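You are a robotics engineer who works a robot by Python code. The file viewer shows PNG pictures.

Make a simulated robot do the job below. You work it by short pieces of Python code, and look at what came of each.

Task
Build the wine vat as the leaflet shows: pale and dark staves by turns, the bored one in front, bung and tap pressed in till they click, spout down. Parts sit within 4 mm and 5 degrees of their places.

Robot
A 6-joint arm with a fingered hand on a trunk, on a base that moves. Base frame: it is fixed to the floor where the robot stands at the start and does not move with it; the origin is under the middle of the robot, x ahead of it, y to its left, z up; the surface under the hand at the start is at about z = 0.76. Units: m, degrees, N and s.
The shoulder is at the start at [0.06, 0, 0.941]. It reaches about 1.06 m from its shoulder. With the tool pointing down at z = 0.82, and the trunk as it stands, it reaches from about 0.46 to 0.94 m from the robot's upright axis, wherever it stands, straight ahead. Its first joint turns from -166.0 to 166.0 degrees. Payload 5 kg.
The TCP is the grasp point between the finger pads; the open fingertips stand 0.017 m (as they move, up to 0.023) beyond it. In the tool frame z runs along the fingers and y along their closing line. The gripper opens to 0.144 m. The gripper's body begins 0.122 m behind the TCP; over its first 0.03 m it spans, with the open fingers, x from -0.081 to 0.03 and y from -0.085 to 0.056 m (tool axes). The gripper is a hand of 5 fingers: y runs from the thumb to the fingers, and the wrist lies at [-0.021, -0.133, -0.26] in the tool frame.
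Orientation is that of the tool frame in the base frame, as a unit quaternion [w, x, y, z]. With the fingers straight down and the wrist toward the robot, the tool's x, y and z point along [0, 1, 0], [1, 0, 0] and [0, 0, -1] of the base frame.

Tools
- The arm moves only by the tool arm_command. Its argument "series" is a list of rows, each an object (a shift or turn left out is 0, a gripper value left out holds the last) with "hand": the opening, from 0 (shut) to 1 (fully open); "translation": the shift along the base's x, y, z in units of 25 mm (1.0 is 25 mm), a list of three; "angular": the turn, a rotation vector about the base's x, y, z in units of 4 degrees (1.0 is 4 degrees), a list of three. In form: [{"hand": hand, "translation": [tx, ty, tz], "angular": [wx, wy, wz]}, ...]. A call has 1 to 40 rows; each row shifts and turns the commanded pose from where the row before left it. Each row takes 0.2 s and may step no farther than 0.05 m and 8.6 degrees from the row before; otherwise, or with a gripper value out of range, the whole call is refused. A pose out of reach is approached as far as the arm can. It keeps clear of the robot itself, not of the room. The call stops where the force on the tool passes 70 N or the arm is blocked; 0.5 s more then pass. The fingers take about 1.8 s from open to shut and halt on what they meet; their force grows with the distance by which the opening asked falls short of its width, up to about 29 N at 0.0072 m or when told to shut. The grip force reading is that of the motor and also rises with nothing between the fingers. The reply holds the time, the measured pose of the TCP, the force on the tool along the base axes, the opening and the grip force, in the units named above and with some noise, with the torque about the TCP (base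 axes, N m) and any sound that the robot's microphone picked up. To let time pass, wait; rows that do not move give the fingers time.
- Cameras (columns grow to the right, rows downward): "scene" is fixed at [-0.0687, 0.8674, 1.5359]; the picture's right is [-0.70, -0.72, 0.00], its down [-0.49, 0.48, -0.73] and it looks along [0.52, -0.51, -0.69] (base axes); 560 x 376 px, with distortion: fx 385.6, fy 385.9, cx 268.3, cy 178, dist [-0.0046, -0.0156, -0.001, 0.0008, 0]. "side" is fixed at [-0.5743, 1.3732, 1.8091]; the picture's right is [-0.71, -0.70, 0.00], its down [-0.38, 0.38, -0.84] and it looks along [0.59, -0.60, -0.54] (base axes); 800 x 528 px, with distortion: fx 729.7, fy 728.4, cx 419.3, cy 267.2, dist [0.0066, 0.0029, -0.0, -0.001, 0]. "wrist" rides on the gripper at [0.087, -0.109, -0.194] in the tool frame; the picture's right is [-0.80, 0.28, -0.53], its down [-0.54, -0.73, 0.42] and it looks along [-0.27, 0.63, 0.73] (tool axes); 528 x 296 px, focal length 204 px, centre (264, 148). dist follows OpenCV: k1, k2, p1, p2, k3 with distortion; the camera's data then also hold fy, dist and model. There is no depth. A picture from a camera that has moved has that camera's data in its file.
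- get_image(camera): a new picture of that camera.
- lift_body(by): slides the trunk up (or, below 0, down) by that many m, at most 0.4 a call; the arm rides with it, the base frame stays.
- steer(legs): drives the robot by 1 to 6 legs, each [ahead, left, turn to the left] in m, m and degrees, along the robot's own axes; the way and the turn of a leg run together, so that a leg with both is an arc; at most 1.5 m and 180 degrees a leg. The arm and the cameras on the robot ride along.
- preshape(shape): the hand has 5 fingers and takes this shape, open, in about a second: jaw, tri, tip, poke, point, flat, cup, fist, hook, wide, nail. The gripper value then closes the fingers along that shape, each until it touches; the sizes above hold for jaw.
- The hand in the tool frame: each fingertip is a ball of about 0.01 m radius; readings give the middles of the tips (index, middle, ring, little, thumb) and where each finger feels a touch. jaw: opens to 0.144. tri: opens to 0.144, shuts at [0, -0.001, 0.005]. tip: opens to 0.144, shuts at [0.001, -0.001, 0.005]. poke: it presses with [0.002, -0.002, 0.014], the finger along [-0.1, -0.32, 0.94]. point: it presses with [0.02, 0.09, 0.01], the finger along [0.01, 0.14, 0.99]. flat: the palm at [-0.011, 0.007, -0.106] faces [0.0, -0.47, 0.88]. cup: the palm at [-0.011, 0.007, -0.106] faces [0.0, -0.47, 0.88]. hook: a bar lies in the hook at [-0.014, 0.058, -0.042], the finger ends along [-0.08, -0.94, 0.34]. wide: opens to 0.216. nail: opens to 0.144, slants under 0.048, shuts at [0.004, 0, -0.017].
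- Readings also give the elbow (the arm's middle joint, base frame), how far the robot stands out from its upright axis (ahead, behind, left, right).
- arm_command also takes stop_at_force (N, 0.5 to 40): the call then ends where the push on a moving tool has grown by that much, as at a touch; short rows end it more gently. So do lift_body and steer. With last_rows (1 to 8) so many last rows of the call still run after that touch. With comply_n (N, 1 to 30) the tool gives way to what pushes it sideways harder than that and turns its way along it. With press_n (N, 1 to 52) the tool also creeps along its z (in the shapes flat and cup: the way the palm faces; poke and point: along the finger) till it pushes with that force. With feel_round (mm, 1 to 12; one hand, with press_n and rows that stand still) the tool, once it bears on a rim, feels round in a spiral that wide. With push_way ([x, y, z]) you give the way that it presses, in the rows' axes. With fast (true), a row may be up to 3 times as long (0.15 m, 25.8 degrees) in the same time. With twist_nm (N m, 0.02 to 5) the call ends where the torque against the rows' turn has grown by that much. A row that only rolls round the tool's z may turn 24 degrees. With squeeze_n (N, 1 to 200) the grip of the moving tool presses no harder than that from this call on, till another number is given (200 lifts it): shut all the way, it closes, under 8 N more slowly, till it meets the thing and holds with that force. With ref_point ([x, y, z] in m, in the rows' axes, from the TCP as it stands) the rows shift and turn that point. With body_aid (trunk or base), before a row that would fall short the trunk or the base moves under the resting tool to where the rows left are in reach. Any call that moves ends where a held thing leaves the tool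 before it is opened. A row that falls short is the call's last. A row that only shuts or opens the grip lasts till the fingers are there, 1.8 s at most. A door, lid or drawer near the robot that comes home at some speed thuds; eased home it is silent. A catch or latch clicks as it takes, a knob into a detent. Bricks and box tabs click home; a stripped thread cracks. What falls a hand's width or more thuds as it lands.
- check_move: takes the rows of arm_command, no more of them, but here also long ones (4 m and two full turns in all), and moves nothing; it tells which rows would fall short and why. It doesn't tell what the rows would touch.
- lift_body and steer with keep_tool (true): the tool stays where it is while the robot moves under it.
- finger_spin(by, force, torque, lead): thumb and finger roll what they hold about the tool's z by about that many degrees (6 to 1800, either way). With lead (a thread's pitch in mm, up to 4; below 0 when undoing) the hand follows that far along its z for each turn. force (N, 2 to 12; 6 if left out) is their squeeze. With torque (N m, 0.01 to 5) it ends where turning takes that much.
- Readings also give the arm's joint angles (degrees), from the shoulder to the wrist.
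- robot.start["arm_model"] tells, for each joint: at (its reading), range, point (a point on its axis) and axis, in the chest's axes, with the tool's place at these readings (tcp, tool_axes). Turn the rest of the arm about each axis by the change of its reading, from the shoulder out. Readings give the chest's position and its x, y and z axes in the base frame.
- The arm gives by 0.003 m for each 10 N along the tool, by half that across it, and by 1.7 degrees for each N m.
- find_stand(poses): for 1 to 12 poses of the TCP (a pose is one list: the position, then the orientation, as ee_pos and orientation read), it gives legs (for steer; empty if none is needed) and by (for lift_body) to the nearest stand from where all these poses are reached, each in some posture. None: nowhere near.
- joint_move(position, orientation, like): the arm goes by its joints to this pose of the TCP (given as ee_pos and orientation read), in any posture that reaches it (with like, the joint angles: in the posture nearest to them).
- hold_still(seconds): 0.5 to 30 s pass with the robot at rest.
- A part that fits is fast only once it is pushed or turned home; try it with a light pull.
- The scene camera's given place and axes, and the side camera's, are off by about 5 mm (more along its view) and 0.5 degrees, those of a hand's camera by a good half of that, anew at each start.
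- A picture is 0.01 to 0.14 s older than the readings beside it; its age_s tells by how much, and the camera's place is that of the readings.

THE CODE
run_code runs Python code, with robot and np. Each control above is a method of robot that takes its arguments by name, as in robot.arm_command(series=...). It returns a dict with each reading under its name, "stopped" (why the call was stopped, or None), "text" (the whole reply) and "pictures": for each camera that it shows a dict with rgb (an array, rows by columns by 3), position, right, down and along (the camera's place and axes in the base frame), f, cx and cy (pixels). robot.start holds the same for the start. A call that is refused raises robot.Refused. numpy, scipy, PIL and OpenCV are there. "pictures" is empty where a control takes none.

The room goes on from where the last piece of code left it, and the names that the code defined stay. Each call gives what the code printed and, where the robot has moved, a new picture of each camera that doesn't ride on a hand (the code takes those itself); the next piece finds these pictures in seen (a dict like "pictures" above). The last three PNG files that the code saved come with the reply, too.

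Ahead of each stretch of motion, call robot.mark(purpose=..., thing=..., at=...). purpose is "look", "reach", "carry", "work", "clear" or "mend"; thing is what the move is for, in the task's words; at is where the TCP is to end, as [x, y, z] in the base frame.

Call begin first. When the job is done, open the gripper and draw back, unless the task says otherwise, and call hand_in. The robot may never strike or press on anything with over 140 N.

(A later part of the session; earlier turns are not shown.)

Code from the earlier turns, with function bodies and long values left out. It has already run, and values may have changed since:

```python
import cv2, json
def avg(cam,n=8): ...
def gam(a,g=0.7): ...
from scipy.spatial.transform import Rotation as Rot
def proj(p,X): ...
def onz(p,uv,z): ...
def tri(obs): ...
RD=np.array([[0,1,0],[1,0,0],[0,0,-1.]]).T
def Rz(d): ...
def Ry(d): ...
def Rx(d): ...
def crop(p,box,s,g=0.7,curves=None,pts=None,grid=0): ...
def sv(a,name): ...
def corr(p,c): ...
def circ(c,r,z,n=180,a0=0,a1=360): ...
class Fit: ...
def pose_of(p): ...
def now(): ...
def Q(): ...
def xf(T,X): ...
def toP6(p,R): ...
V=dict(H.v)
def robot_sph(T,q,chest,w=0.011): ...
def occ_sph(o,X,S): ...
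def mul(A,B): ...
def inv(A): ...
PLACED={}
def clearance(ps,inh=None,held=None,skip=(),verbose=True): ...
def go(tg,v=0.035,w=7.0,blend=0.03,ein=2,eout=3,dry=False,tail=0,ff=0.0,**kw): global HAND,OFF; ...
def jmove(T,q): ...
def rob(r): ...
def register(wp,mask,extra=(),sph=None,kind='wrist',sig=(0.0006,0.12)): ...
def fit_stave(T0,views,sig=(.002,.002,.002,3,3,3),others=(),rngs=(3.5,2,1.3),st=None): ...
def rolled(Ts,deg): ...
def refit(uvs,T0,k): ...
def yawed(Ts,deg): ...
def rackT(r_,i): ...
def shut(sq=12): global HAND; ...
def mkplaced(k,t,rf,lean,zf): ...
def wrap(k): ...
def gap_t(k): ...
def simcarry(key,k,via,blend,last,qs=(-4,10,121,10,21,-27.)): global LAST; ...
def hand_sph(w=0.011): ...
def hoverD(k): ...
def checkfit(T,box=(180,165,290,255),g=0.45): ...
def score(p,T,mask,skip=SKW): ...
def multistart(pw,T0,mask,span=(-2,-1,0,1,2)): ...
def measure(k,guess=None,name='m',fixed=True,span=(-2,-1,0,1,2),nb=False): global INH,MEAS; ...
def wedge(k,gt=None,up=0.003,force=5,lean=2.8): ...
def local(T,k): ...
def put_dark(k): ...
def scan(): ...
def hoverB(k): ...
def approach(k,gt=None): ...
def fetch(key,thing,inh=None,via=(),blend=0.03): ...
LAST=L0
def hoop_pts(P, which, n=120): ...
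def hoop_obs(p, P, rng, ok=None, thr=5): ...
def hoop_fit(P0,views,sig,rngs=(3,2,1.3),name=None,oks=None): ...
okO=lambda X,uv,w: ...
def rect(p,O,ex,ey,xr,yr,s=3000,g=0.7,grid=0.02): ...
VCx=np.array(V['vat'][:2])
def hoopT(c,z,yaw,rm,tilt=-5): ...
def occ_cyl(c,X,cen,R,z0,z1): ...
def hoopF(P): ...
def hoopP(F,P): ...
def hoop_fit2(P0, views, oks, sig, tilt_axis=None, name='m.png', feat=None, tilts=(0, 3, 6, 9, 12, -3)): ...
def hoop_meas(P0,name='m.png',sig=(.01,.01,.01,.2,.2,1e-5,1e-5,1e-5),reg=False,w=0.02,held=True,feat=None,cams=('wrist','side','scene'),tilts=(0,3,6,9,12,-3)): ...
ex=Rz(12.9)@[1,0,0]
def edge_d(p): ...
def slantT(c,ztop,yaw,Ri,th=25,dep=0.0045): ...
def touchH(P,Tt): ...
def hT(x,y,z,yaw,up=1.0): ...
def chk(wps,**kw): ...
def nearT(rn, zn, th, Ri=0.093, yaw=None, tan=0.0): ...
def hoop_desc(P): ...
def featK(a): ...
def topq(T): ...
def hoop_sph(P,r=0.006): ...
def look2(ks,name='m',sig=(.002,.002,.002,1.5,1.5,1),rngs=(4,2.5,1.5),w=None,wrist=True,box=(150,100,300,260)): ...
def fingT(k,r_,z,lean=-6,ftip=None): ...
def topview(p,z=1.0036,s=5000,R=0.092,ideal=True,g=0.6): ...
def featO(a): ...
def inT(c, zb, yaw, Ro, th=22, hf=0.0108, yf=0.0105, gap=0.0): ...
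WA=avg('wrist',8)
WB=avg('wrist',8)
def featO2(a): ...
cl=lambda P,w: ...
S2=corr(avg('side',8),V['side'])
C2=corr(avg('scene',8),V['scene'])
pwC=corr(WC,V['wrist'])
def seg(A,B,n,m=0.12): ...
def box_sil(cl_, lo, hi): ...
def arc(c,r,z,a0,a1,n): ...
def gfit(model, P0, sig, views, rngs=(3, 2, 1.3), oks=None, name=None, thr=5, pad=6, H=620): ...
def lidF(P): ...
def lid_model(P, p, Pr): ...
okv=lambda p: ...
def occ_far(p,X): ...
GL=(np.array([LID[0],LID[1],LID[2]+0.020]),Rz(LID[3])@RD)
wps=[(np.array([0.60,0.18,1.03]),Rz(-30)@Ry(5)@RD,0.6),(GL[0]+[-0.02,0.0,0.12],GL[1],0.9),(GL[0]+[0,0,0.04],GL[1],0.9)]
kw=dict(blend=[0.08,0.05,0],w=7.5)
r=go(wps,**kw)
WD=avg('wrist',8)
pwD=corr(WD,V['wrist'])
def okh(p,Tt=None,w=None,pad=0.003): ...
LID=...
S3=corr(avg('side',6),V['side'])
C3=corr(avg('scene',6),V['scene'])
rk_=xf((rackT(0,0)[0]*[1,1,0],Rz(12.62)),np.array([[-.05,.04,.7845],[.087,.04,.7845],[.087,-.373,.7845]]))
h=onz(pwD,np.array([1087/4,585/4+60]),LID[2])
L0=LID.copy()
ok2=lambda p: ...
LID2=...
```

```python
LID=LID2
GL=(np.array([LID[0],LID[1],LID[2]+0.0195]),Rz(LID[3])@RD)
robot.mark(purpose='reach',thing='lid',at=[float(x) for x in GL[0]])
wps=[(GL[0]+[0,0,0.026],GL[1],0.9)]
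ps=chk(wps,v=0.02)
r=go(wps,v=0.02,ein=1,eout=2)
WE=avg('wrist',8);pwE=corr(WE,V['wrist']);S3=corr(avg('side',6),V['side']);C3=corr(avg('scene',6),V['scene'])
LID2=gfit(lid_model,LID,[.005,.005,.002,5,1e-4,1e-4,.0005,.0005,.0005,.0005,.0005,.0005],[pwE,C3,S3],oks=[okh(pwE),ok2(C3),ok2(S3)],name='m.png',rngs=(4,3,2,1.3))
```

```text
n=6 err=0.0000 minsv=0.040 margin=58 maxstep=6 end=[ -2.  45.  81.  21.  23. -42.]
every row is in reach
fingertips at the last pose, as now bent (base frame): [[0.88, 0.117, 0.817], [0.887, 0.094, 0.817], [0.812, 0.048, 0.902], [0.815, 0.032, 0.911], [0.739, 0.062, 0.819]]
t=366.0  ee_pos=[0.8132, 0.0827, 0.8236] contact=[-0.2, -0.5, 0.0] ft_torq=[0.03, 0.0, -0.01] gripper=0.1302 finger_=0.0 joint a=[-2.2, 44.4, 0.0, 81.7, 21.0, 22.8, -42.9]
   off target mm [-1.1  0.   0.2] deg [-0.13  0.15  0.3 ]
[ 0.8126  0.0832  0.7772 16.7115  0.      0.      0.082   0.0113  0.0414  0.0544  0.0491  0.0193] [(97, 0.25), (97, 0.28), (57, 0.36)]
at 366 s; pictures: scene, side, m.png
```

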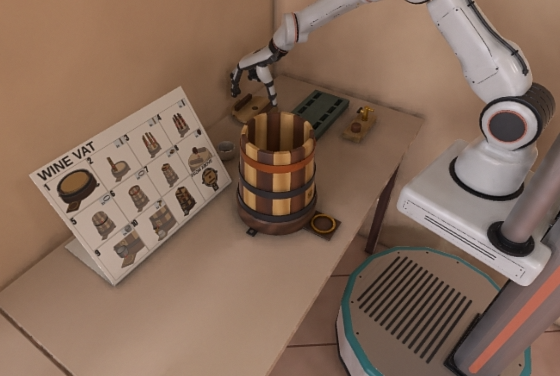

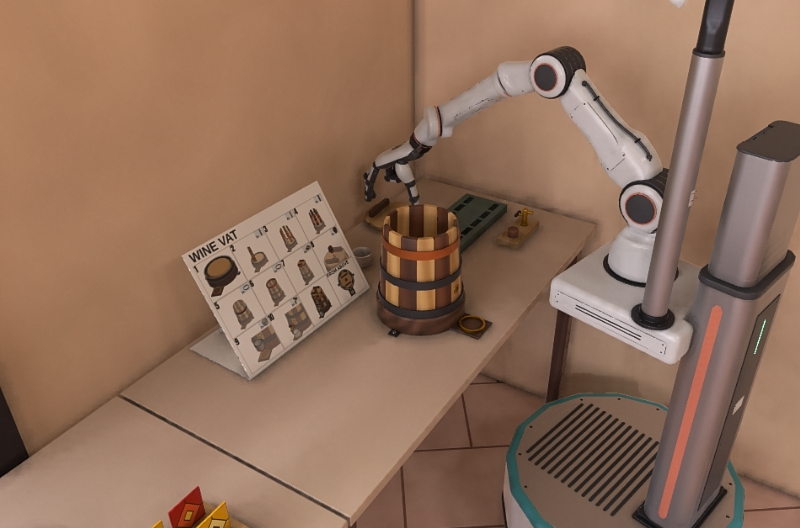

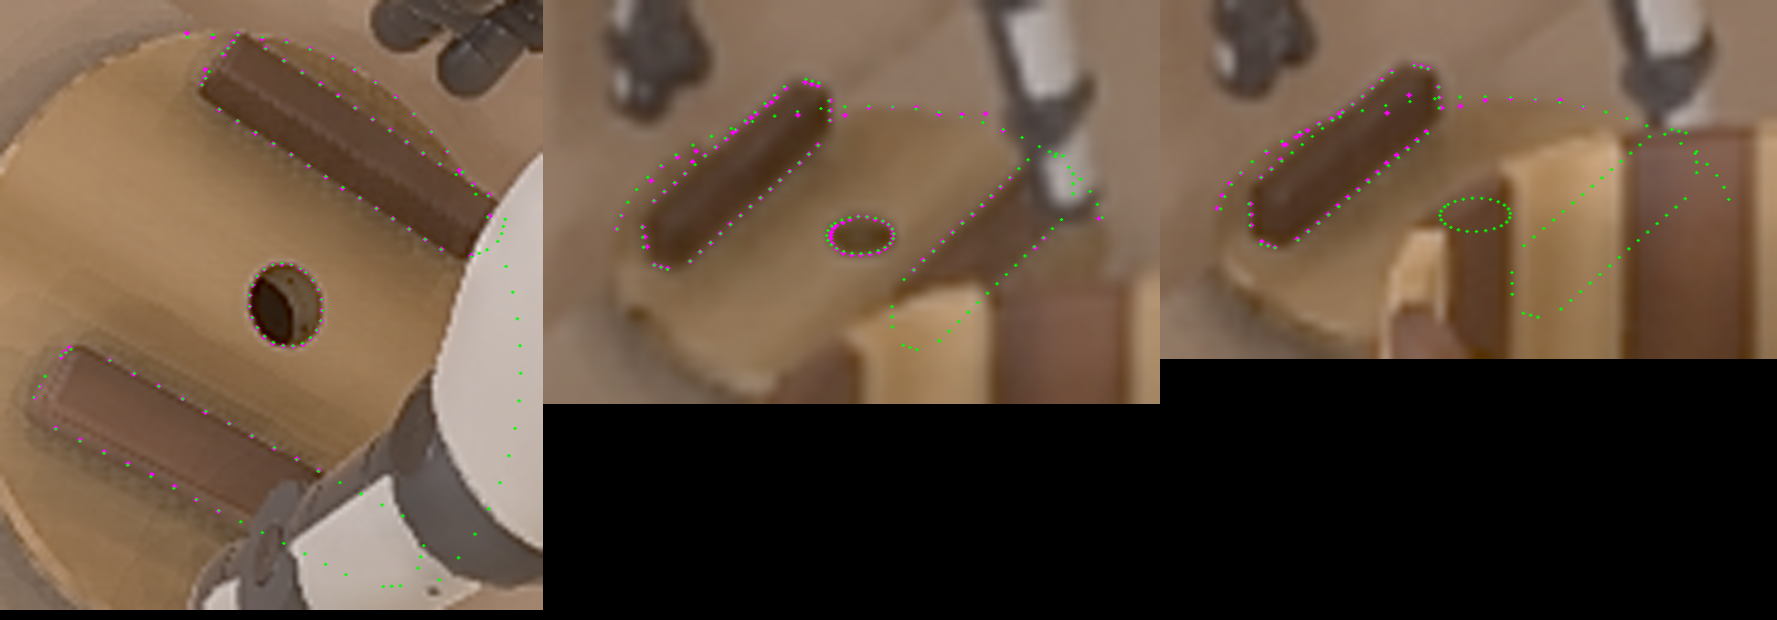

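```python
LID=LID2
GL=(np.array([LID[0],LID[1],LID[2]+0.0185]),Rz(LID[3])@RD)
r=go([(GL[0],GL[1],0.87)],v=0.007,ein=1,eout=2,stop_at_force=2,ff=0.3);print(r['fingertips'])
print(now()[0]-GL[0])
```

```text
t=368.0  ee_pos=[0.8118, 0.0825, 0.7965] contact=[0.4, 0.7, 0.6] ft_torq=[0.01, -0.01, 0.0] gripper=0.1274 finger_=0.0 joint a=[-2.1, 46.7, 0.0, 81.7, 25.0, 20.4, -46.0]
   off target mm [-1.3  0.1  0.6] deg [-0.12  0.13  0.32]
[[0.0126, 0.0725, 0.0064], [-0.0114, 0.0714, 0.006], [-0.0347, -0.0093, -0.0777], [-0.0529, -0.0118, -0.087], [-0.0002, -0.074, 0.0057]]
[-0.0013  0.0001  0.0006]
at 368 s; pictures: scene, side
```

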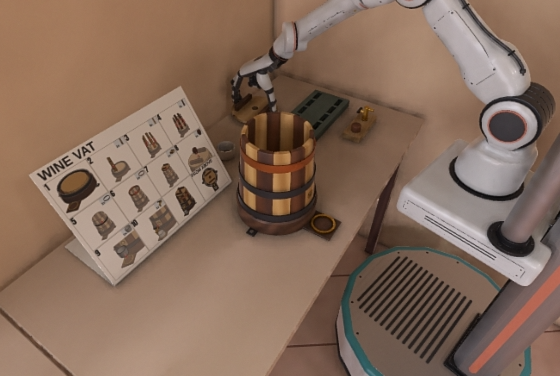

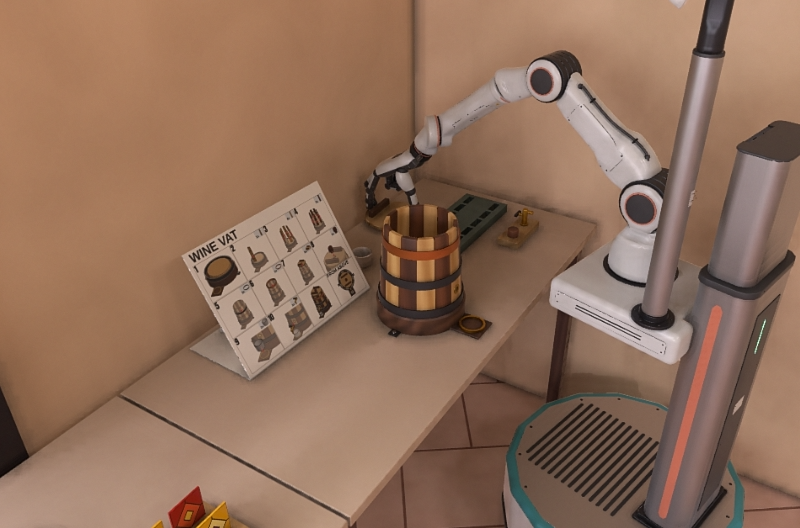

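```python
r=shut(20);print(r['fingertips'])
def lid_meas(P0,name='m.png',held=True,cams=('wrist','scene','side'),rngs=(3,2,1.3),occ=True):
    wp=avg('wrist',6);pw=corr(wp,V['wrist']);Tt=pose_of(wp)
    vs=[pw if c=='wrist' else corr(avg(c,4),V[c]) for c in cams]
    oks=[okh(p,Tt) if (c=='wrist' or not occ) else (lambda X,a=okv(p),b=okh(p,Tt):a(X)&b(X)) for c,p in zip(cams,vs)]
    return gfit(lid_model,P0,[.003,.003,.003,3,2 if held else 1e-4,2 if held else 1e-4]+[1e-5]*6,vs,oks=oks,name=name,rngs=rngs),Tt
def lidP(F,P): 
    e=Rot.from_matrix(F[1]).as_euler('ZYX',degrees=True);return np.concatenate([F[0],e,P[6:]])
PL,Tt=lid_meas(LID,name=None);LIN=mul(inv(Tt),lidF(PL))
if all(r['touch'][i] is not None for i in (0,1,4)):
    robot.mark(purpose='carry',thing='lid',at=[float(VCx[0]),float(VCx[1]),1.03])
    p,R=now();r=go([(p+[0,0,0.022]-ex*0.004,R)],v=0.008,ein=2,eout=1,tail=2)
    PL,Tt=lid_meas(lidP(mul(now(),LIN),LID));print(np.round(toP6(RD@LIN[0]*1e3,RD@LIN[1]),1));LIN=mul(inv(Tt),lidF(PL));print(np.round(toP6(RD@LIN[0]*1e3,RD@LIN[1]),1))
```

```text
t=369.3  ee_pos=[0.8116, 0.0823, 0.7965] contact=[-1.1, -0.6, 1.1] ft_torq=[0.01, -0.07, 0.01] gripper=0.1103 finger_=20.1 joint a=[-2.1, 46.7, 0.0, 81.8, 25.0, 20.4, -46.0]
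   mean force: [0.14, 0.14, 0.15] | touch: [[0.0116, 0.055, 0.0056], [-0.0123, 0.0555, 0.0043], -, -, [0.0003, -0.0574, 0.0048]]
[[0.0124, 0.0626, 0.0056], [-0.012, 0.0634, 0.0051], [-0.0357, -0.0108, -0.0808], [-0.0511, -0.0123, -0.0906], [-0.0003, -0.0654, 0.0057]]
[ 0.8104  0.0845  0.7787 16.7567  0.4268  0.0996  0.082   0.0113  0.0414  0.0544  0.0491  0.0193] [(82, 0.33), (78, 0.19), (45, 0.39)]
t=370.8  ee_pos=[0.8086, 0.0819, 0.819] contact=[0.1, 0.3, -1.6] ft_torq=[0.0, 0.02, -0.01] gripper=0.1094 finger_=19.8 joint a=[-2.1, 44.2, 0.0, 82.7, 22.4, 21.9, -44.0]
   mean force: [-0.11, 0.03, -2.66] | touch: [[0.011, 0.0547, 0.0059], [-0.012, 0.0549, 0.005], -, -, [-0.0004, -0.0562, 0.0048]]
   off target mm [1.7 0.  0.1] deg [ 0.06 -0.08 -0.16]
[ 0.8094  0.0831  0.7986 16.731   0.0329 -0.3023  0.082   0.0113  0.0414  0.0544  0.0491  0.0193] [(80, 0.43), (85, 0.31), (54, 0.35)]
[ -0.3   1.5 -17.6  -0.3   0.3   0.2]
[  0.7   0.6 -19.8  -0.1  -0.   -0.3]
at 371 s; pictures: scene, side, m.png
```

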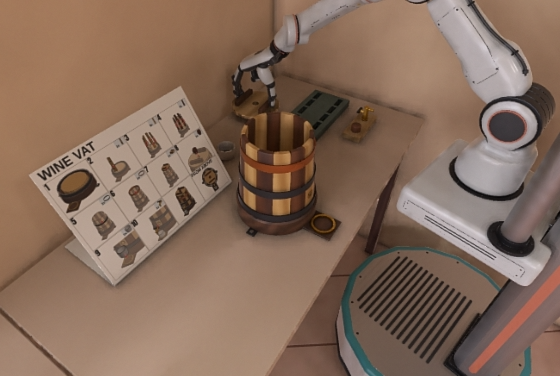

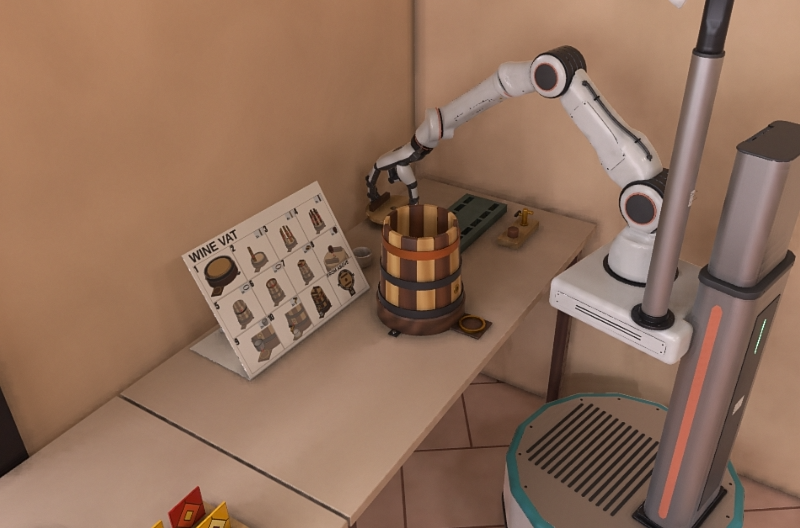

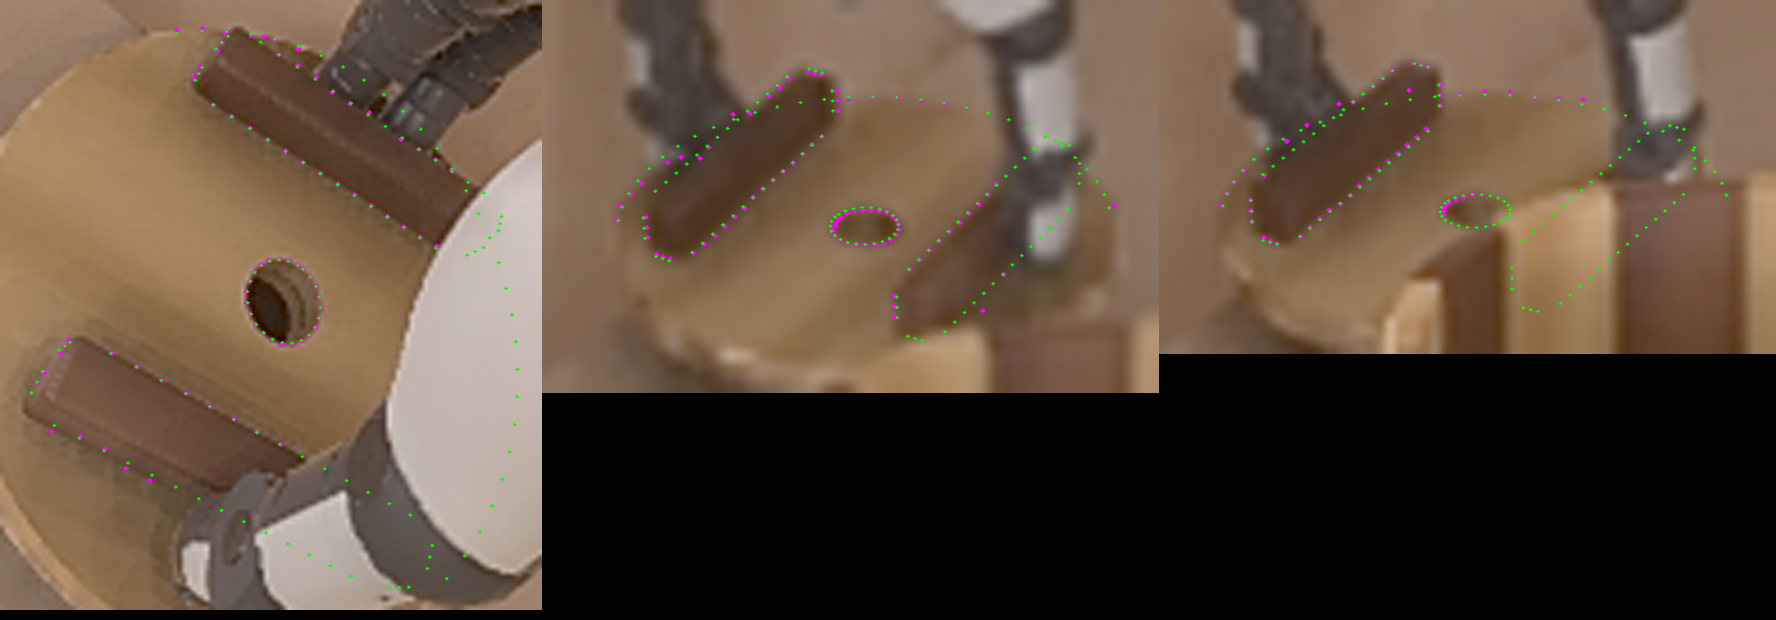

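```python
LIN=(RD@np.array([0.0003,0.0008,-0.0195]),RD@np.eye(3)) if False else LIN
def lT(x,y,z,yaw=12.95): return mul((np.array([x,y,z]),Rz(yaw)),inv(LIN))
LPTS=np.vstack([circ([0,0],0.083,-0.008,36),circ([0,0],0.072,-0.018,36)])
wps=[lT(0.76,0.10,0.92,16),lT(0.62,0.19,1.07,14),lT(VCx[0],VCx[1],1.056),lT(VCx[0],VCx[1],1.035)]
kw=dict(v=0.03,blend=[0.06,0.07,0.02,0],ein=3,eout=3)
ps=chk(wps,**kw);clearance([(a[0],a[1],0.78) for a in ps],LIN,LPTS)
```

```text
n=24 err=0.0000 minsv=0.047 margin=28 maxstep=6 end=[-49.  -8. 119. -45.  49.  42.]
every row is in reach
fingertips at the last pose, as now bent (base frame): [[0.496, 0.372, 1.049], [0.501, 0.349, 1.05], [0.438, 0.309, 1.148], [0.44, 0.294, 1.154], [0.374, 0.332, 1.049]]
wall:12/table:20 wall:14/wall:25 wall:19/wall:29 wall:26/wall:37 wall:36/wall:46 wall:46/wall:56 wall:58/wall:68 wall:71/wall:81 wall:85/wall:95 wall:99/wall:110 wall:114/wall:124 wall:128/p5:133 wall:143/p5:113 p4:137/p5:94 p4:120/p5:77 p4:102/p5:61 p4:85/p5:46 p4:70/p4:42 p3:62/p3:40 p3:60/p7:39 p2:60/p3:37 p6:59/p3:35 p0:54/p5:32 p0:42/p-1:21 p0:35/p-1:13
at 371 s; pictures: scene, side
```

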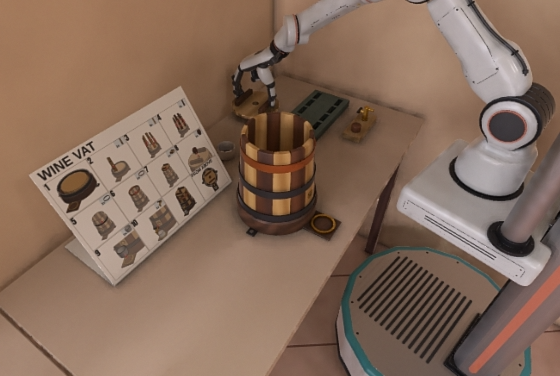

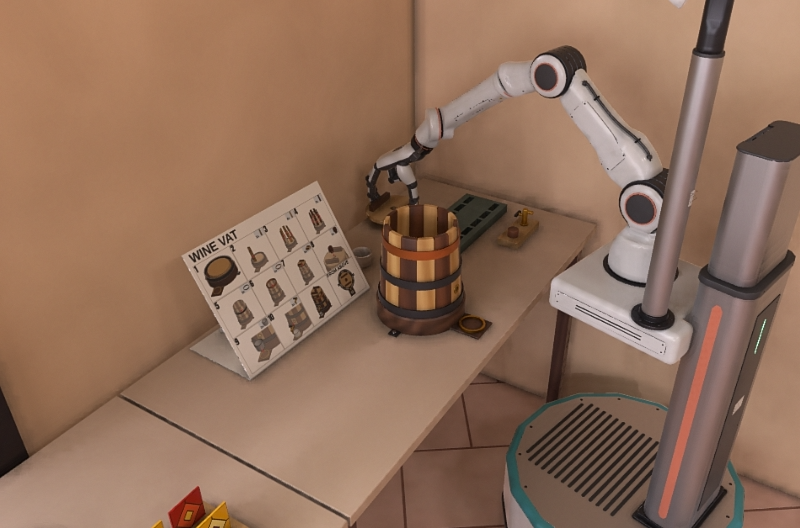

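```python
r=go(wps,**kw)
PL,Tt=lid_meas(lidP(mul(now(),LIN),LID),occ=False);L2=mul(inv(Tt),lidF(PL));print(np.round(toP6(RD@L2[0]*1e3,RD@L2[1]),1),np.round((PL[:2]-VCx)*1e3,1))
wp=avg('wrist',6);pw=corr(wp,V['wrist']);S3=corr(avg('side',8),V['side'])
sv(np.hstack([crop(pw,(140,100,330,296),4,0.6,[topq(PLACED[k]) for k in (-1,-2,-3,-4,-5)]+[(circ(VCx,0.090,0.9753,60,90,200),(0,160,255))]),crop(S3,(370,175,472,273),8,0.6)]),'w.png')
```

```text
t=376.1  ee_pos=[0.437, 0.3474, 1.0539] contact=[0.1, 0.0, -2.9] ft_torq=[-0.07, 0.01, 0.02] gripper=0.1076 finger_=20.0 joint a=[-49.6, -8.0, 0.0, 119.2, -45.4, 49.0, 43.6]
   touch: [[0.0128, 0.0547, 0.0053], [-0.0125, 0.0549, 0.0048], -, -, [-0.0006, -0.0565, 0.005]]
   off target mm [-0.1  2.  -2.6] deg [ 0.09 -0.27 -0.31]
[ 0.4362  0.3491  1.0341 12.6011 -0.5455  0.5038  0.082   0.0113  0.0414  0.0544  0.0491  0.0193] [(81, 0.59), (89, 0.26), (96, 0.42)]
[ -1.    0.8 -18.1  -0.2  -0.3   0.2] [-1.8  1.9]
at 376 s; pictures: scene, side, m.png, w.png
```

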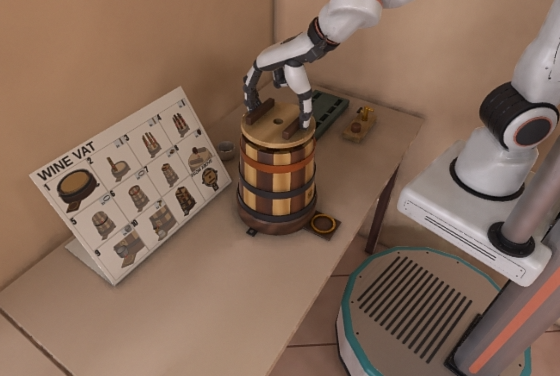

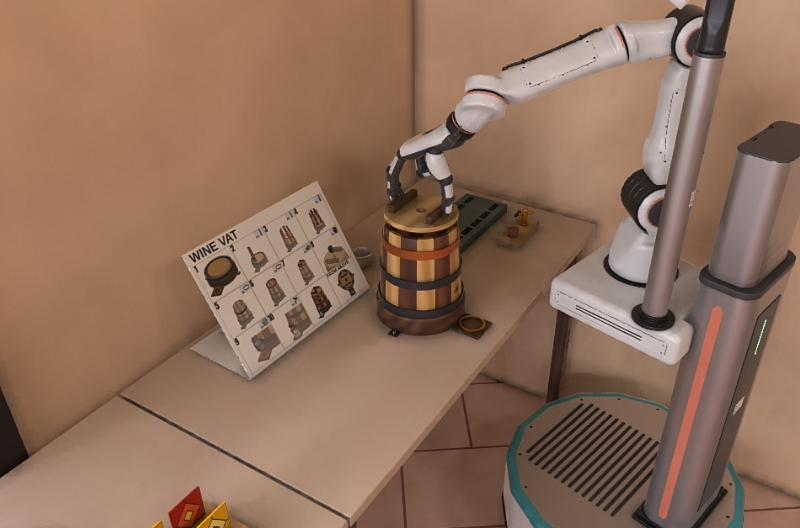

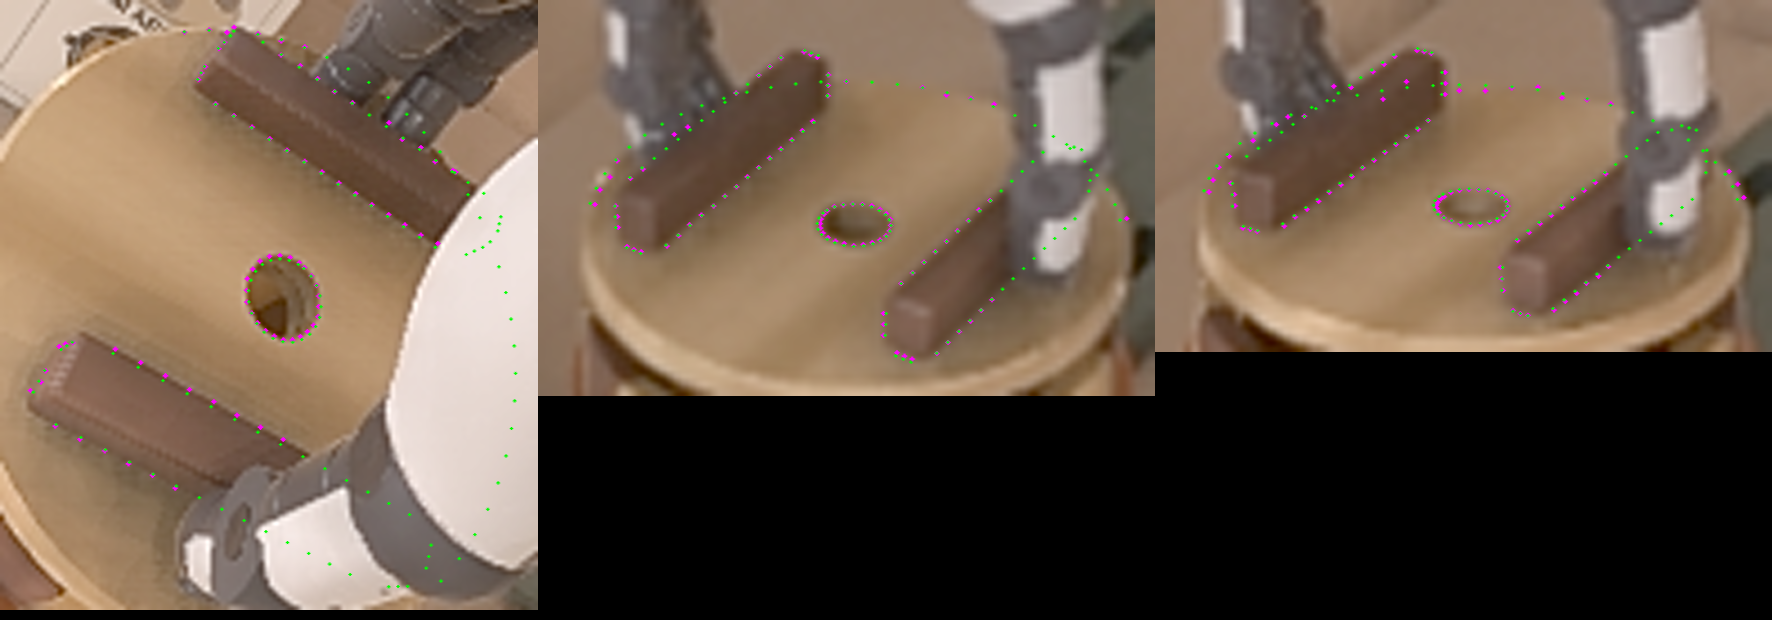

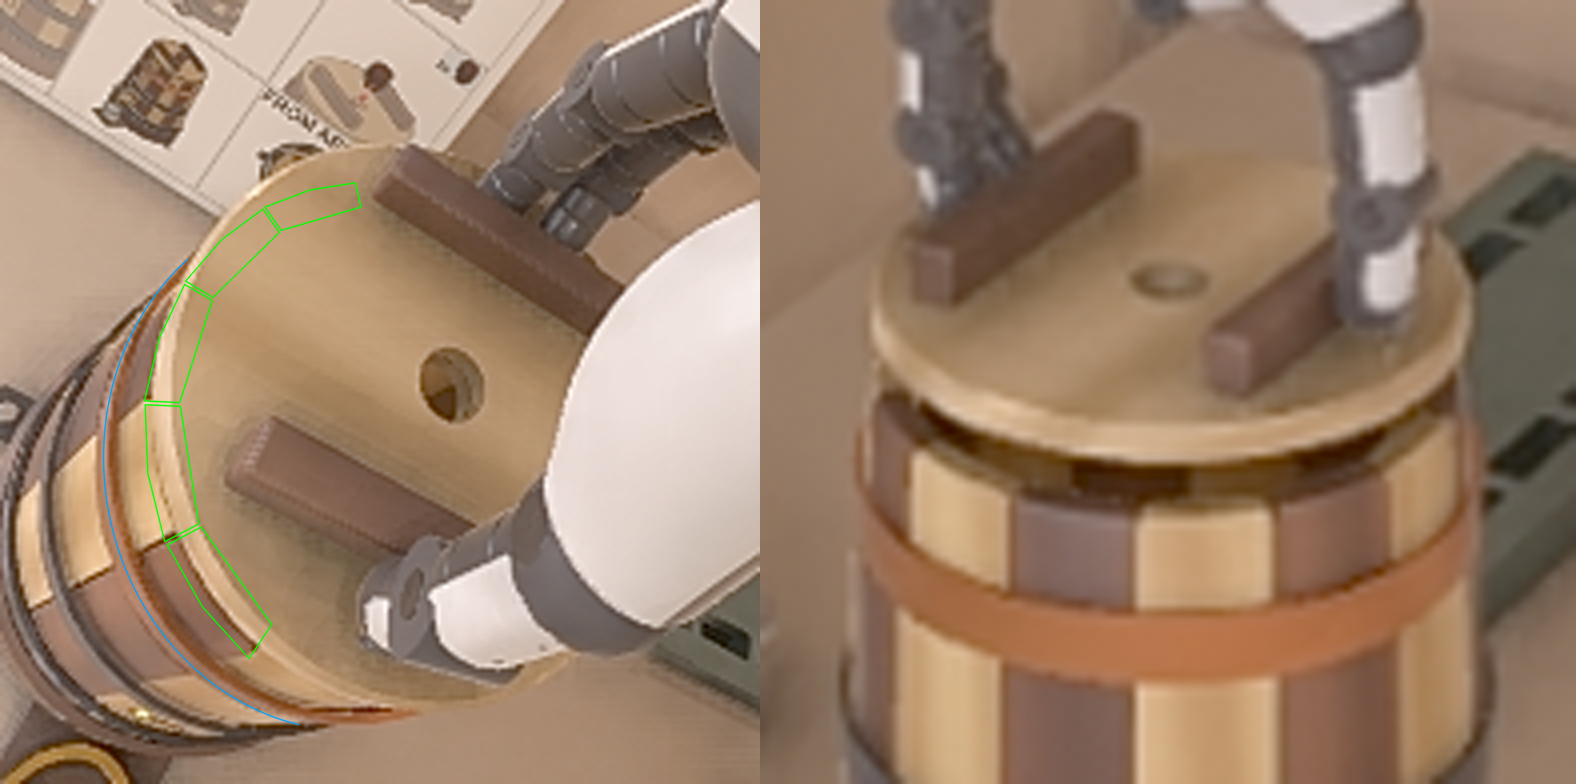

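```python
LIN=(RD@np.array([-0.0007,0.0007,-0.0192]),RD@Rz(-0.2)@Ry(-0.1))
print(np.round(toP6(RD@LIN[0]*1e3,RD@LIN[1]),1),mul(now(),LIN)[0])
r=go([lT(VCx[0],VCx[1],1.026),lT(VCx[0],VCx[1],1.009)],v=0.004,ein=1,eout=0,blend=0.002,stop_at_force=4,ff=0.4)
Pp=lidP(mul(now(),LIN),LID);print(np.round(Pp[:6],4))
PL,Tt=lid_meas(Pp,occ=False)
wp=avg('wrist',6);pw=corr(wp,V['wrist']);S3=corr(avg('side',8),V['side'])
sv(np.hstack([crop(pw,(140,100,330,296),4,0.6),crop(S3,(370,175,472,273),8,0.6)]),'w.png')
```

```text
[ -0.7   0.7 -19.2  -0.2  -0.1   0. ] [0.4366 0.349  1.033 ]
t=378.2 STOP:stopped in row 7: the force on the tool changed by as much as was aske ee_pos=[0.4397, 0.3462, 1.0337] contact=[-0.5, 0.6, -1.7] ft_torq=[-0.01, -0.02, 0.0] gripper=0.107 finger_=19.7 joint a=[-49.3, -6.8, 0.0, 120.7, -46.1, 46.5, 45.8]
   touch: [[0.0128, 0.0552, 0.0053], [-0.0126, 0.0549, 0.0049], -, -, [0.0005, -0.0575, 0.0044]]
   off target mm [-1.1 -0.8  5.1] deg [-0.09 -0.05 -0.21]
[ 0.4369  0.3465  1.0141 12.7374 -0.0316 -0.0948]
[ 0.438   0.3474  1.0142 12.19    0.0544  0.0344  0.082   0.0113  0.0414  0.0544  0.0491  0.0193] [(80, 0.36), (90, 0.27), (92, 0.3)]
at 378 s; pictures: scene, side, m.png, w.png
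```

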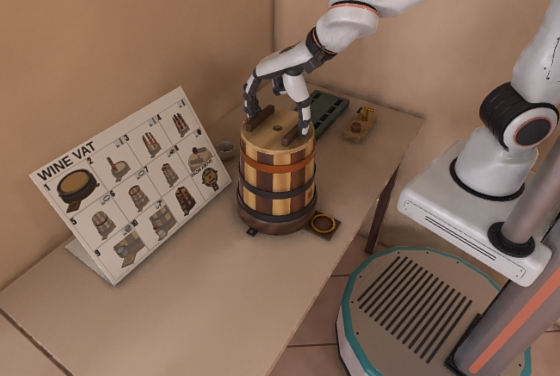

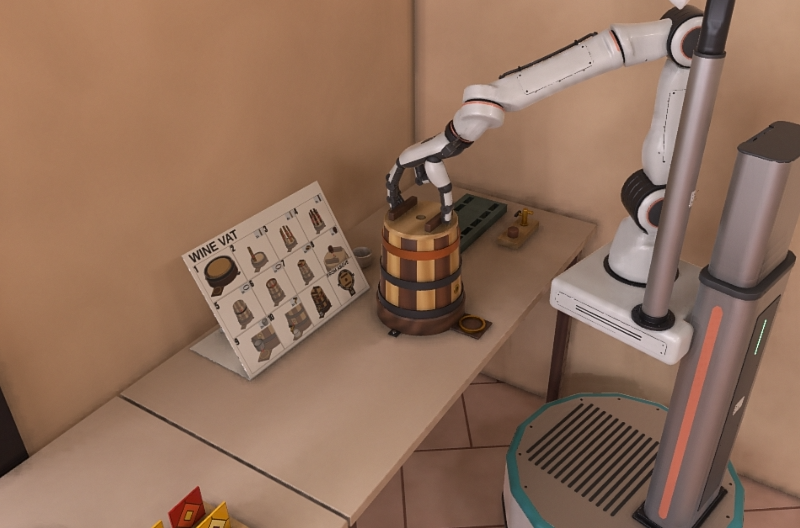

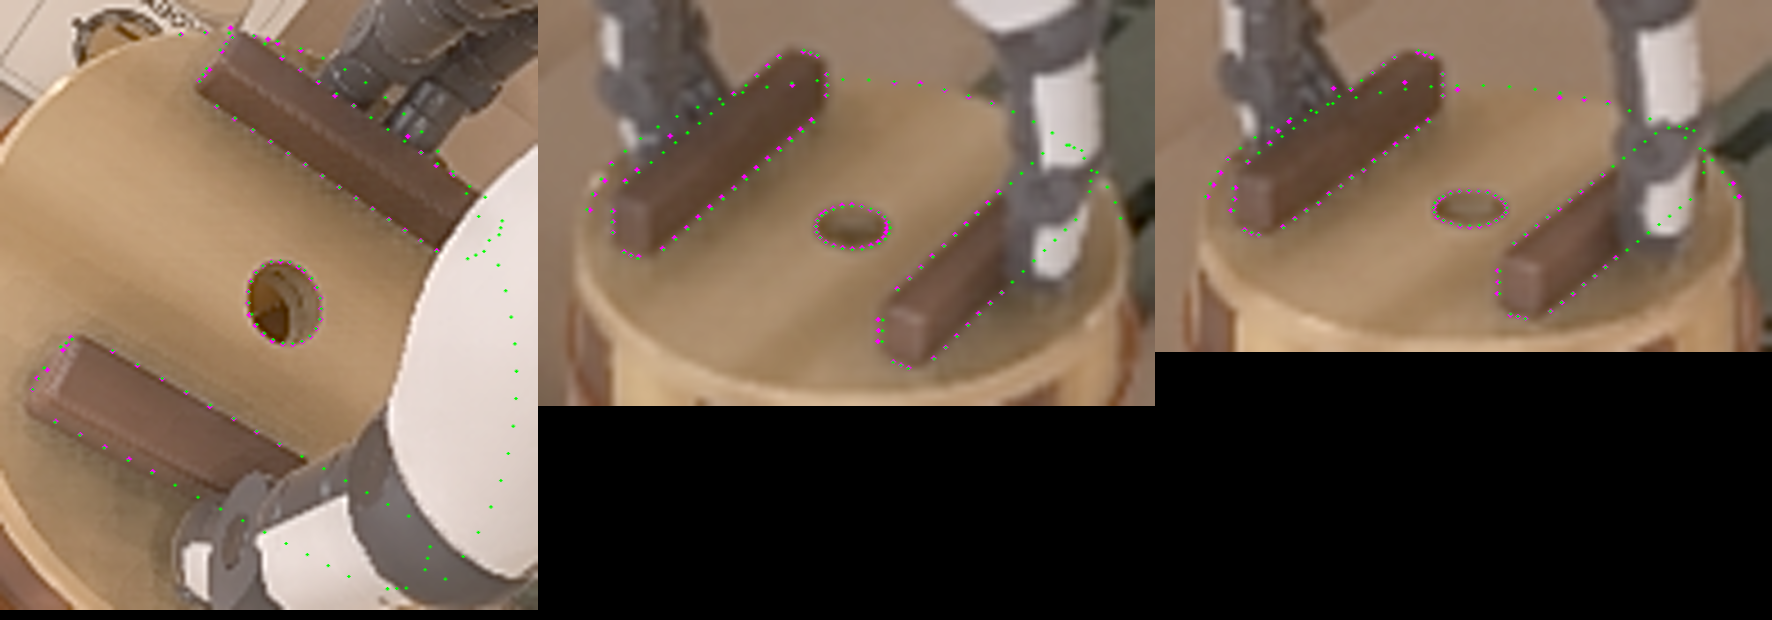

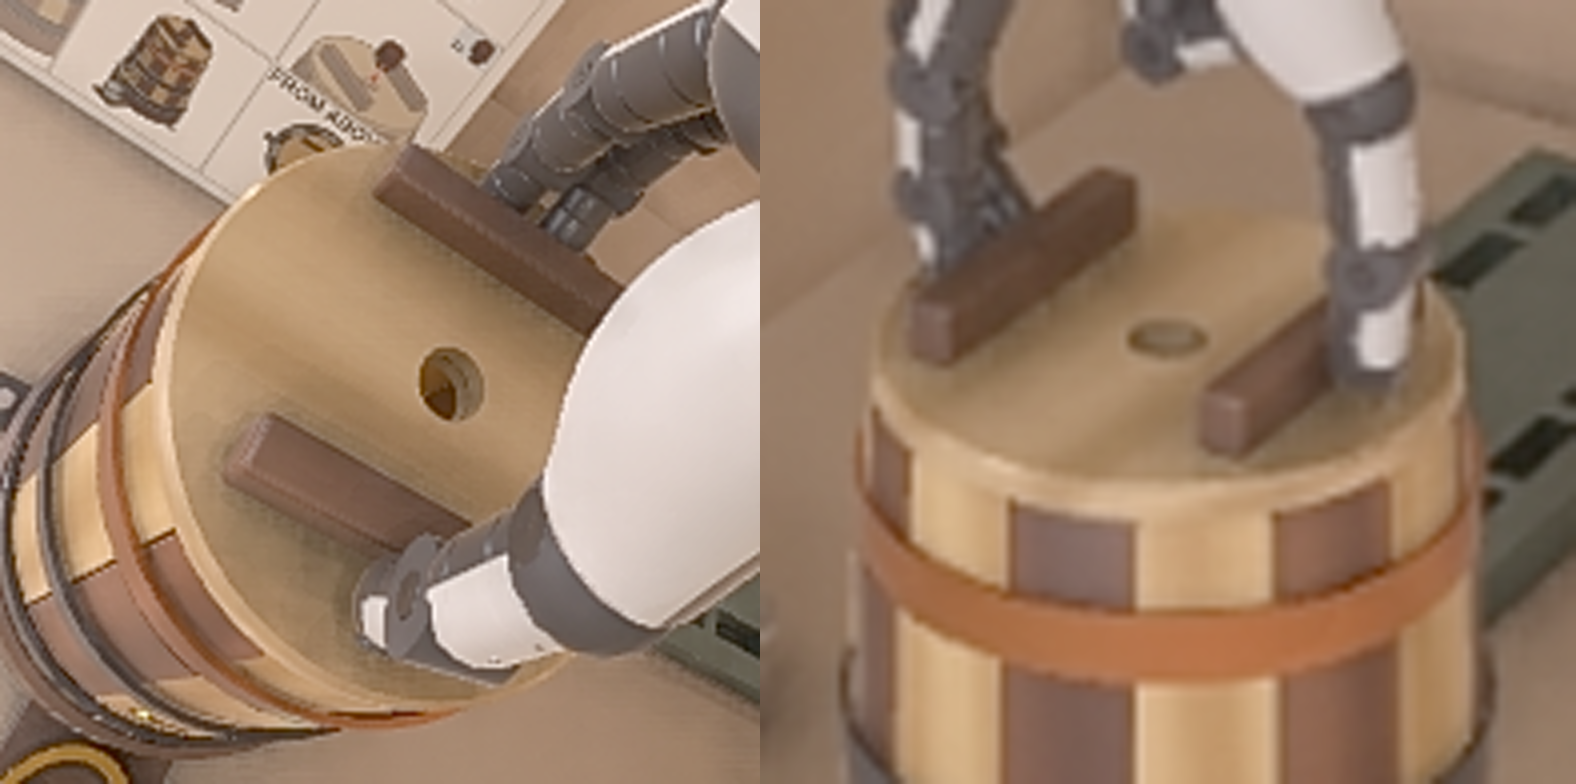

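```python
LIDP=PL
pwA=corr(WA,V['wrist']);pwB=corr(WB,V['wrist'])
def zoomat(p,X,h,s=None,g=0.6,curves=None,H=600):
    uv=proj(p,np.array([X]))[0];f=p['f']*h/np.linalg.norm(np.array(X)-p['position']);H_,W_=p['rgb'].shape[:2]
    b=(max(0,int(uv[0]-f)),max(0,int(uv[1]-f)),min(W_,int(uv[0]+f)+1),min(H_,int(uv[1]+f)+1));s=s or int(H/(2*f+2))
    a=crop(p,b,s,g,curves,grid=5 if f<16 else 10);return np.pad(a,((0,H+10-a.shape[0]),(0,4),(0,0)))
Xb=[0.479,-0.061,0.795];Xt=[0.493,-0.128,0.808]
S3=corr(avg('side',24),V['side']);C3=corr(avg('scene',24),V['scene'])
sv(np.vstack([np.hstack([zoomat(p_,X,0.04,H=460) for p_ in (pwA,pwB,pwC,S3)]) [:,:1800] if False else np.pad(np.hstack([zoomat(p_,X,0.04,H=460) for p_ in (pwA,pwB,pwC,S3)]),((0,0),(0,400),(0,0)))[:,:1880] for X in (Xb,Xt)]),'m.png')
print(pwA['position'],pwB['position'])
```

```text
[0.4967 0.0019 1.0448] [0.4924 0.0033 1.0047]
at 378 s; pictures: m.png
```

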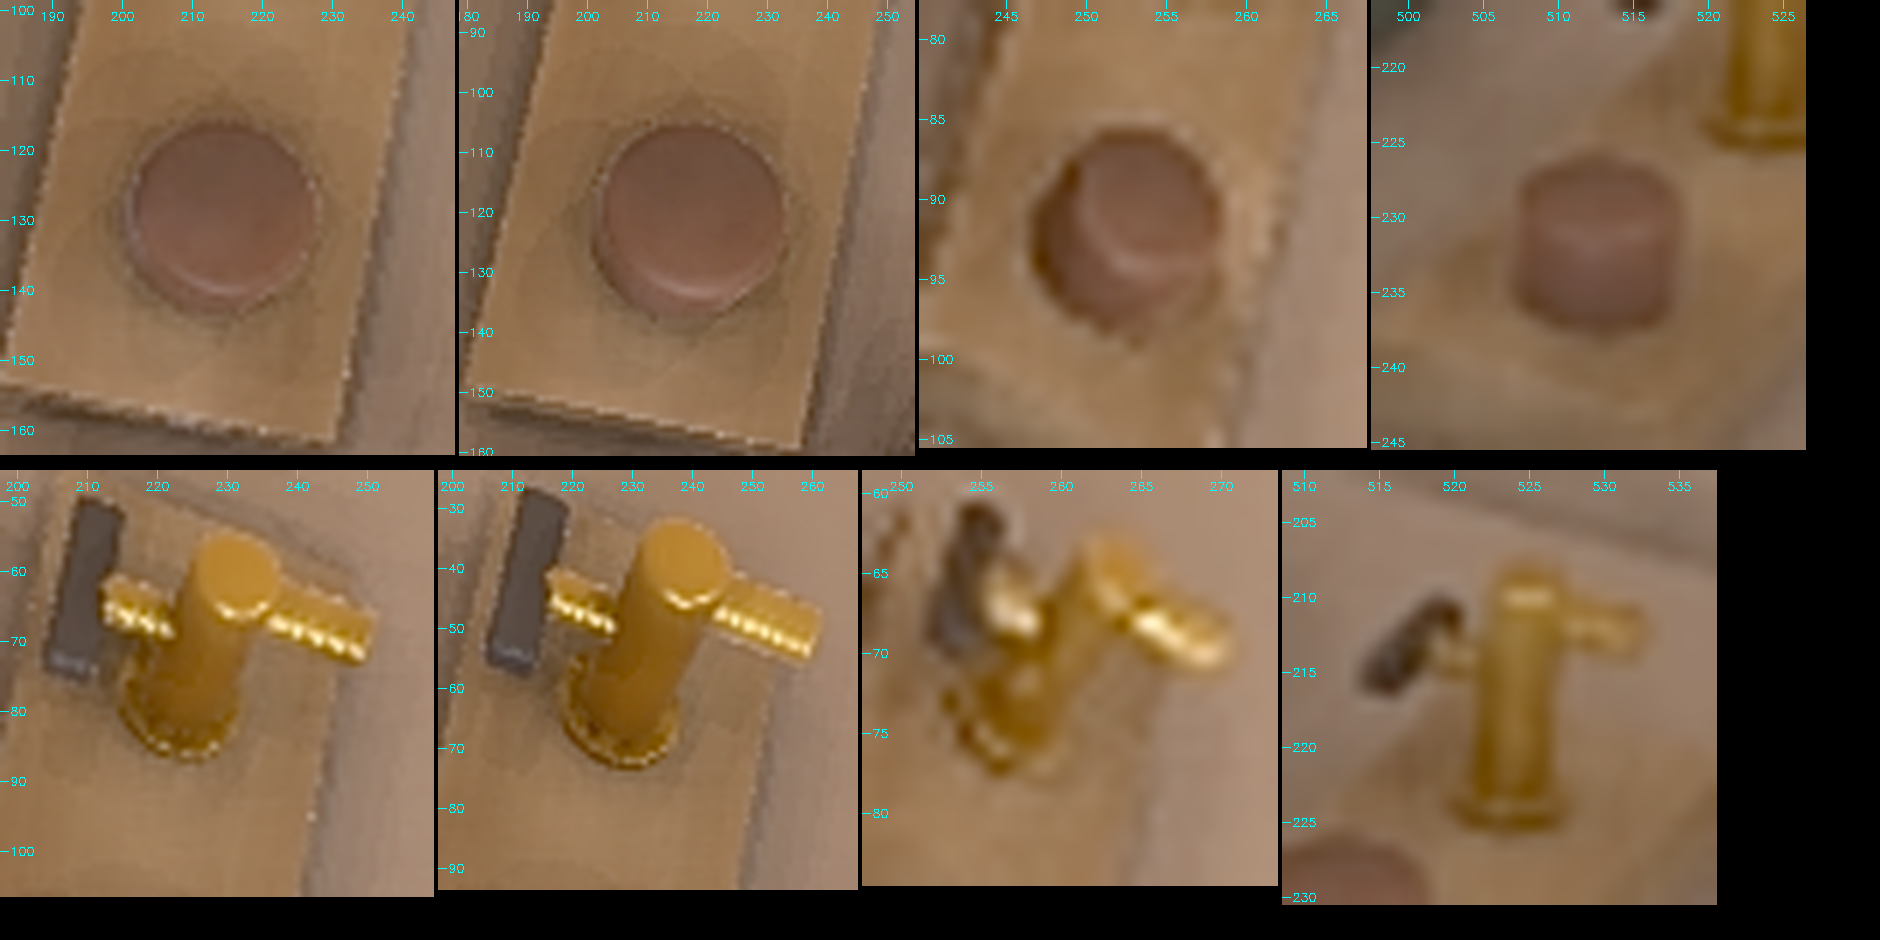

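```python
def cyl_sil(A,B,r,c,Ar,Br,rr,n=8,ends=(1,1),m=(0.1,0.1),ne=7):
    # outline of a cylinder from A to B seen from c
    A=np.array(A,float);B=np.array(B,float);ax=B-A;L=np.linalg.norm(ax);ax/=L;d=c-(A+B)/2;d-=ax*(d@ax);D=np.linalg.norm(d);u=d/D;v=np.cross(ax,u);al=np.arccos(min(r/D,0.99));S=[]
    for s in (1,-1):
        o=r*(np.cos(al)*u+s*np.sin(al)*v);t=np.linspace(m[0],1-m[1],n)[:,None];X=A+o+(B-A)*t
        if n: S.append((X,X+ax*0.0005))
    axr=np.array(Br,float)-Ar
    for E,Er,sg,e in ((A,Ar,-1,ends[0]),(B,Br,1,ends[1])):
        if not e: continue
        facing=sg*((c-Er)@axr)>0
        a=np.linspace(al+0.2,2*np.pi-al-0.2,ne) if facing else np.linspace(-al+0.2,al-0.2,ne)
        f=lambda a:E+r*(np.cos(a)[:,None]*u+np.sin(a)[:,None]*v);S.append((f(a),f(a+0.02)))
    return S
def poseF(P): return np.array(P[:3]),Rz(P[3])@Ry(P[4])@Rx(P[5])
def bung_model(P,p,Pr):
    # origin at the top centre; P[6] radius, P[7] head height
    F=poseF(P);c=xf(inv(F),p['position'][None])[0]
    S=cyl_sil([0,0,-P[7]],[0,0,0],P[6],c,np.array([0,0,-Pr[7]]),np.zeros(3),Pr[6],n=4,m=(.2,.2),ne=12)
    return xf(F,np.vstack([s[0] for s in S])),xf(F,np.vstack([s[1] for s in S]))
X0,e=tri([(pwA,np.array([214.2,128.3])),(pwB,np.array([217.6,119.8])),(pwC,np.array([253.8,90])),(S3,np.array([512.7,228.8]))]);print(X0,e)
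BUNG=gfit(bung_model,[*X0,0,0,0,0.0155,0.018],[.003,.003,.003,1e-4,1e-4,1e-4,.003,.004],[pwA,pwB,pwC,S3,C3],name='m.png',rngs=(2,1.5,1.2),H=420,thr=3)
K={'top':[(231.3,60.3),(238.4,39.6),(263,65.3),(524.8,209.4)],'spout':[(250.3,69.5),(260.5,51),(269.8,69.8),(532,212.3)],'h1':[(212,52),(215.5,29),(255,62),(519.3,211.2)],'h2':[(208,73),(210,55),(253.3,68.5),(515.3,215.3)],'fl':[(223.2,79),(228,64),(256.5,74.5),(523.6,224)]}
KP={}
for nm,uvs in K.items():
    KP[nm],e=tri([(p_,np.array(uv,float)) for p_,uv in zip((pwA,pwB,pwC,S3),uvs)]);print(nm,KP[nm],e)
print({nm:np.round((X-KP['fl'])@Rz(12.9)*1e3,1) for nm,X in KP.items()})
```

```text
[ 0.4811 -0.0629  0.7998] [ 1.   0.3 -0.9 -0.3  0.3  0.3 -0.2  0. ]
[ 0.4803 -0.0631  0.7993 -0.      0.     -0.      0.0159  0.0195] [(32, 0.48), (31, 0.54), (31, 0.41), (32, 0.24), (32, 0.12)]
top [ 0.4976 -0.138   0.8255] [ 0.7  0.6 -0.9 -0.5  0.7 -0.2  0.3  0.3]
spout [ 0.4737 -0.1409  0.8256] [ 0.6  0.4 -1.  -0.2  0.8 -0.1  0.5 -0.2]
h1 [ 0.5222 -0.1459  0.8084] [ 0.7 -0.2 -0.9  0.4  0.5 -0.4  0.3 -0. ]
h2 [ 0.5153 -0.1182  0.8078] [ 0.5  0.6 -0.5 -0.6  0.2  0.5  0.1  0.1]
fl [ 0.4968 -0.1367  0.7796] [ 0.8  0.  -1.   0.   0.5 -0.1  0.2  0. ]
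{'top': array([ 0.5, -1.4, 46. ]), 'spout': array([-23.4,   1.1,  46. ]), 'h1': array([ 22.7, -14.7,  28.8]), 'h2': array([22.1, 13.9, 28.2]), 'fl': array([0., 0., 0.])}
at 378 s; pictures: m.png
```

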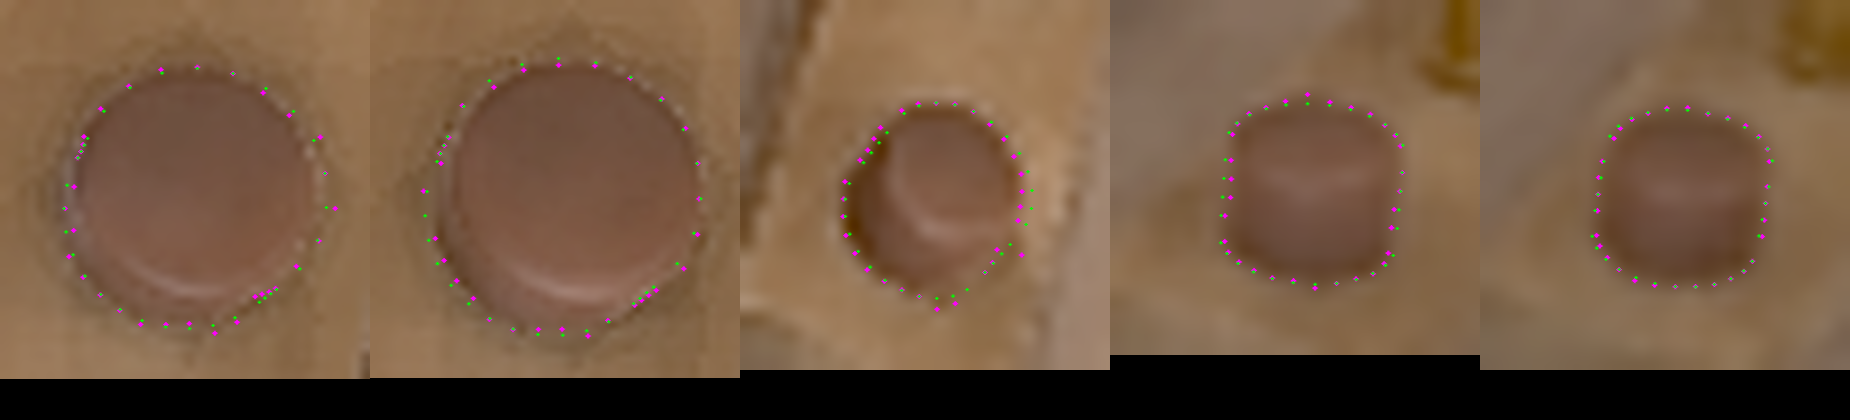

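```python
import inspect
S4=corr(avg('side',8),V['side']);C4=corr(avg('scene',8),V['scene'])
sv(np.hstack([cv2.resize(gam(S4['rgb'],0.7),None,fx=1.3,fy=1.3),cv2.resize(gam(C4['rgb'],0.7),(int(560*686/376),686))]),'a.png')
Xb=np.array([0.488,-0.10,0.795])
sv(np.hstack([zoomat(p,Xb,0.08,H=460) for p in (pwA,pwB,S4,C4)]),'b.png')
print(pwA['position'],pwB['position'],BUNG,KP)
```

```text
[0.4967 0.0019 1.0448] [0.4924 0.0033 1.0047] [ 0.4803 -0.0631  0.7993 -0.      0.     -0.      0.0159  0.0195] {'top': array([ 0.4976, -0.138 ,  0.8255]), 'spout': array([ 0.4737, -0.1409,  0.8256]), 'h1': array([ 0.5222, -0.1459,  0.8084]), 'h2': array([ 0.5153, -0.1182,  0.8078]), 'fl': array([ 0.4968, -0.1367,  0.7796])}
at 378 s; pictures: b.png
```

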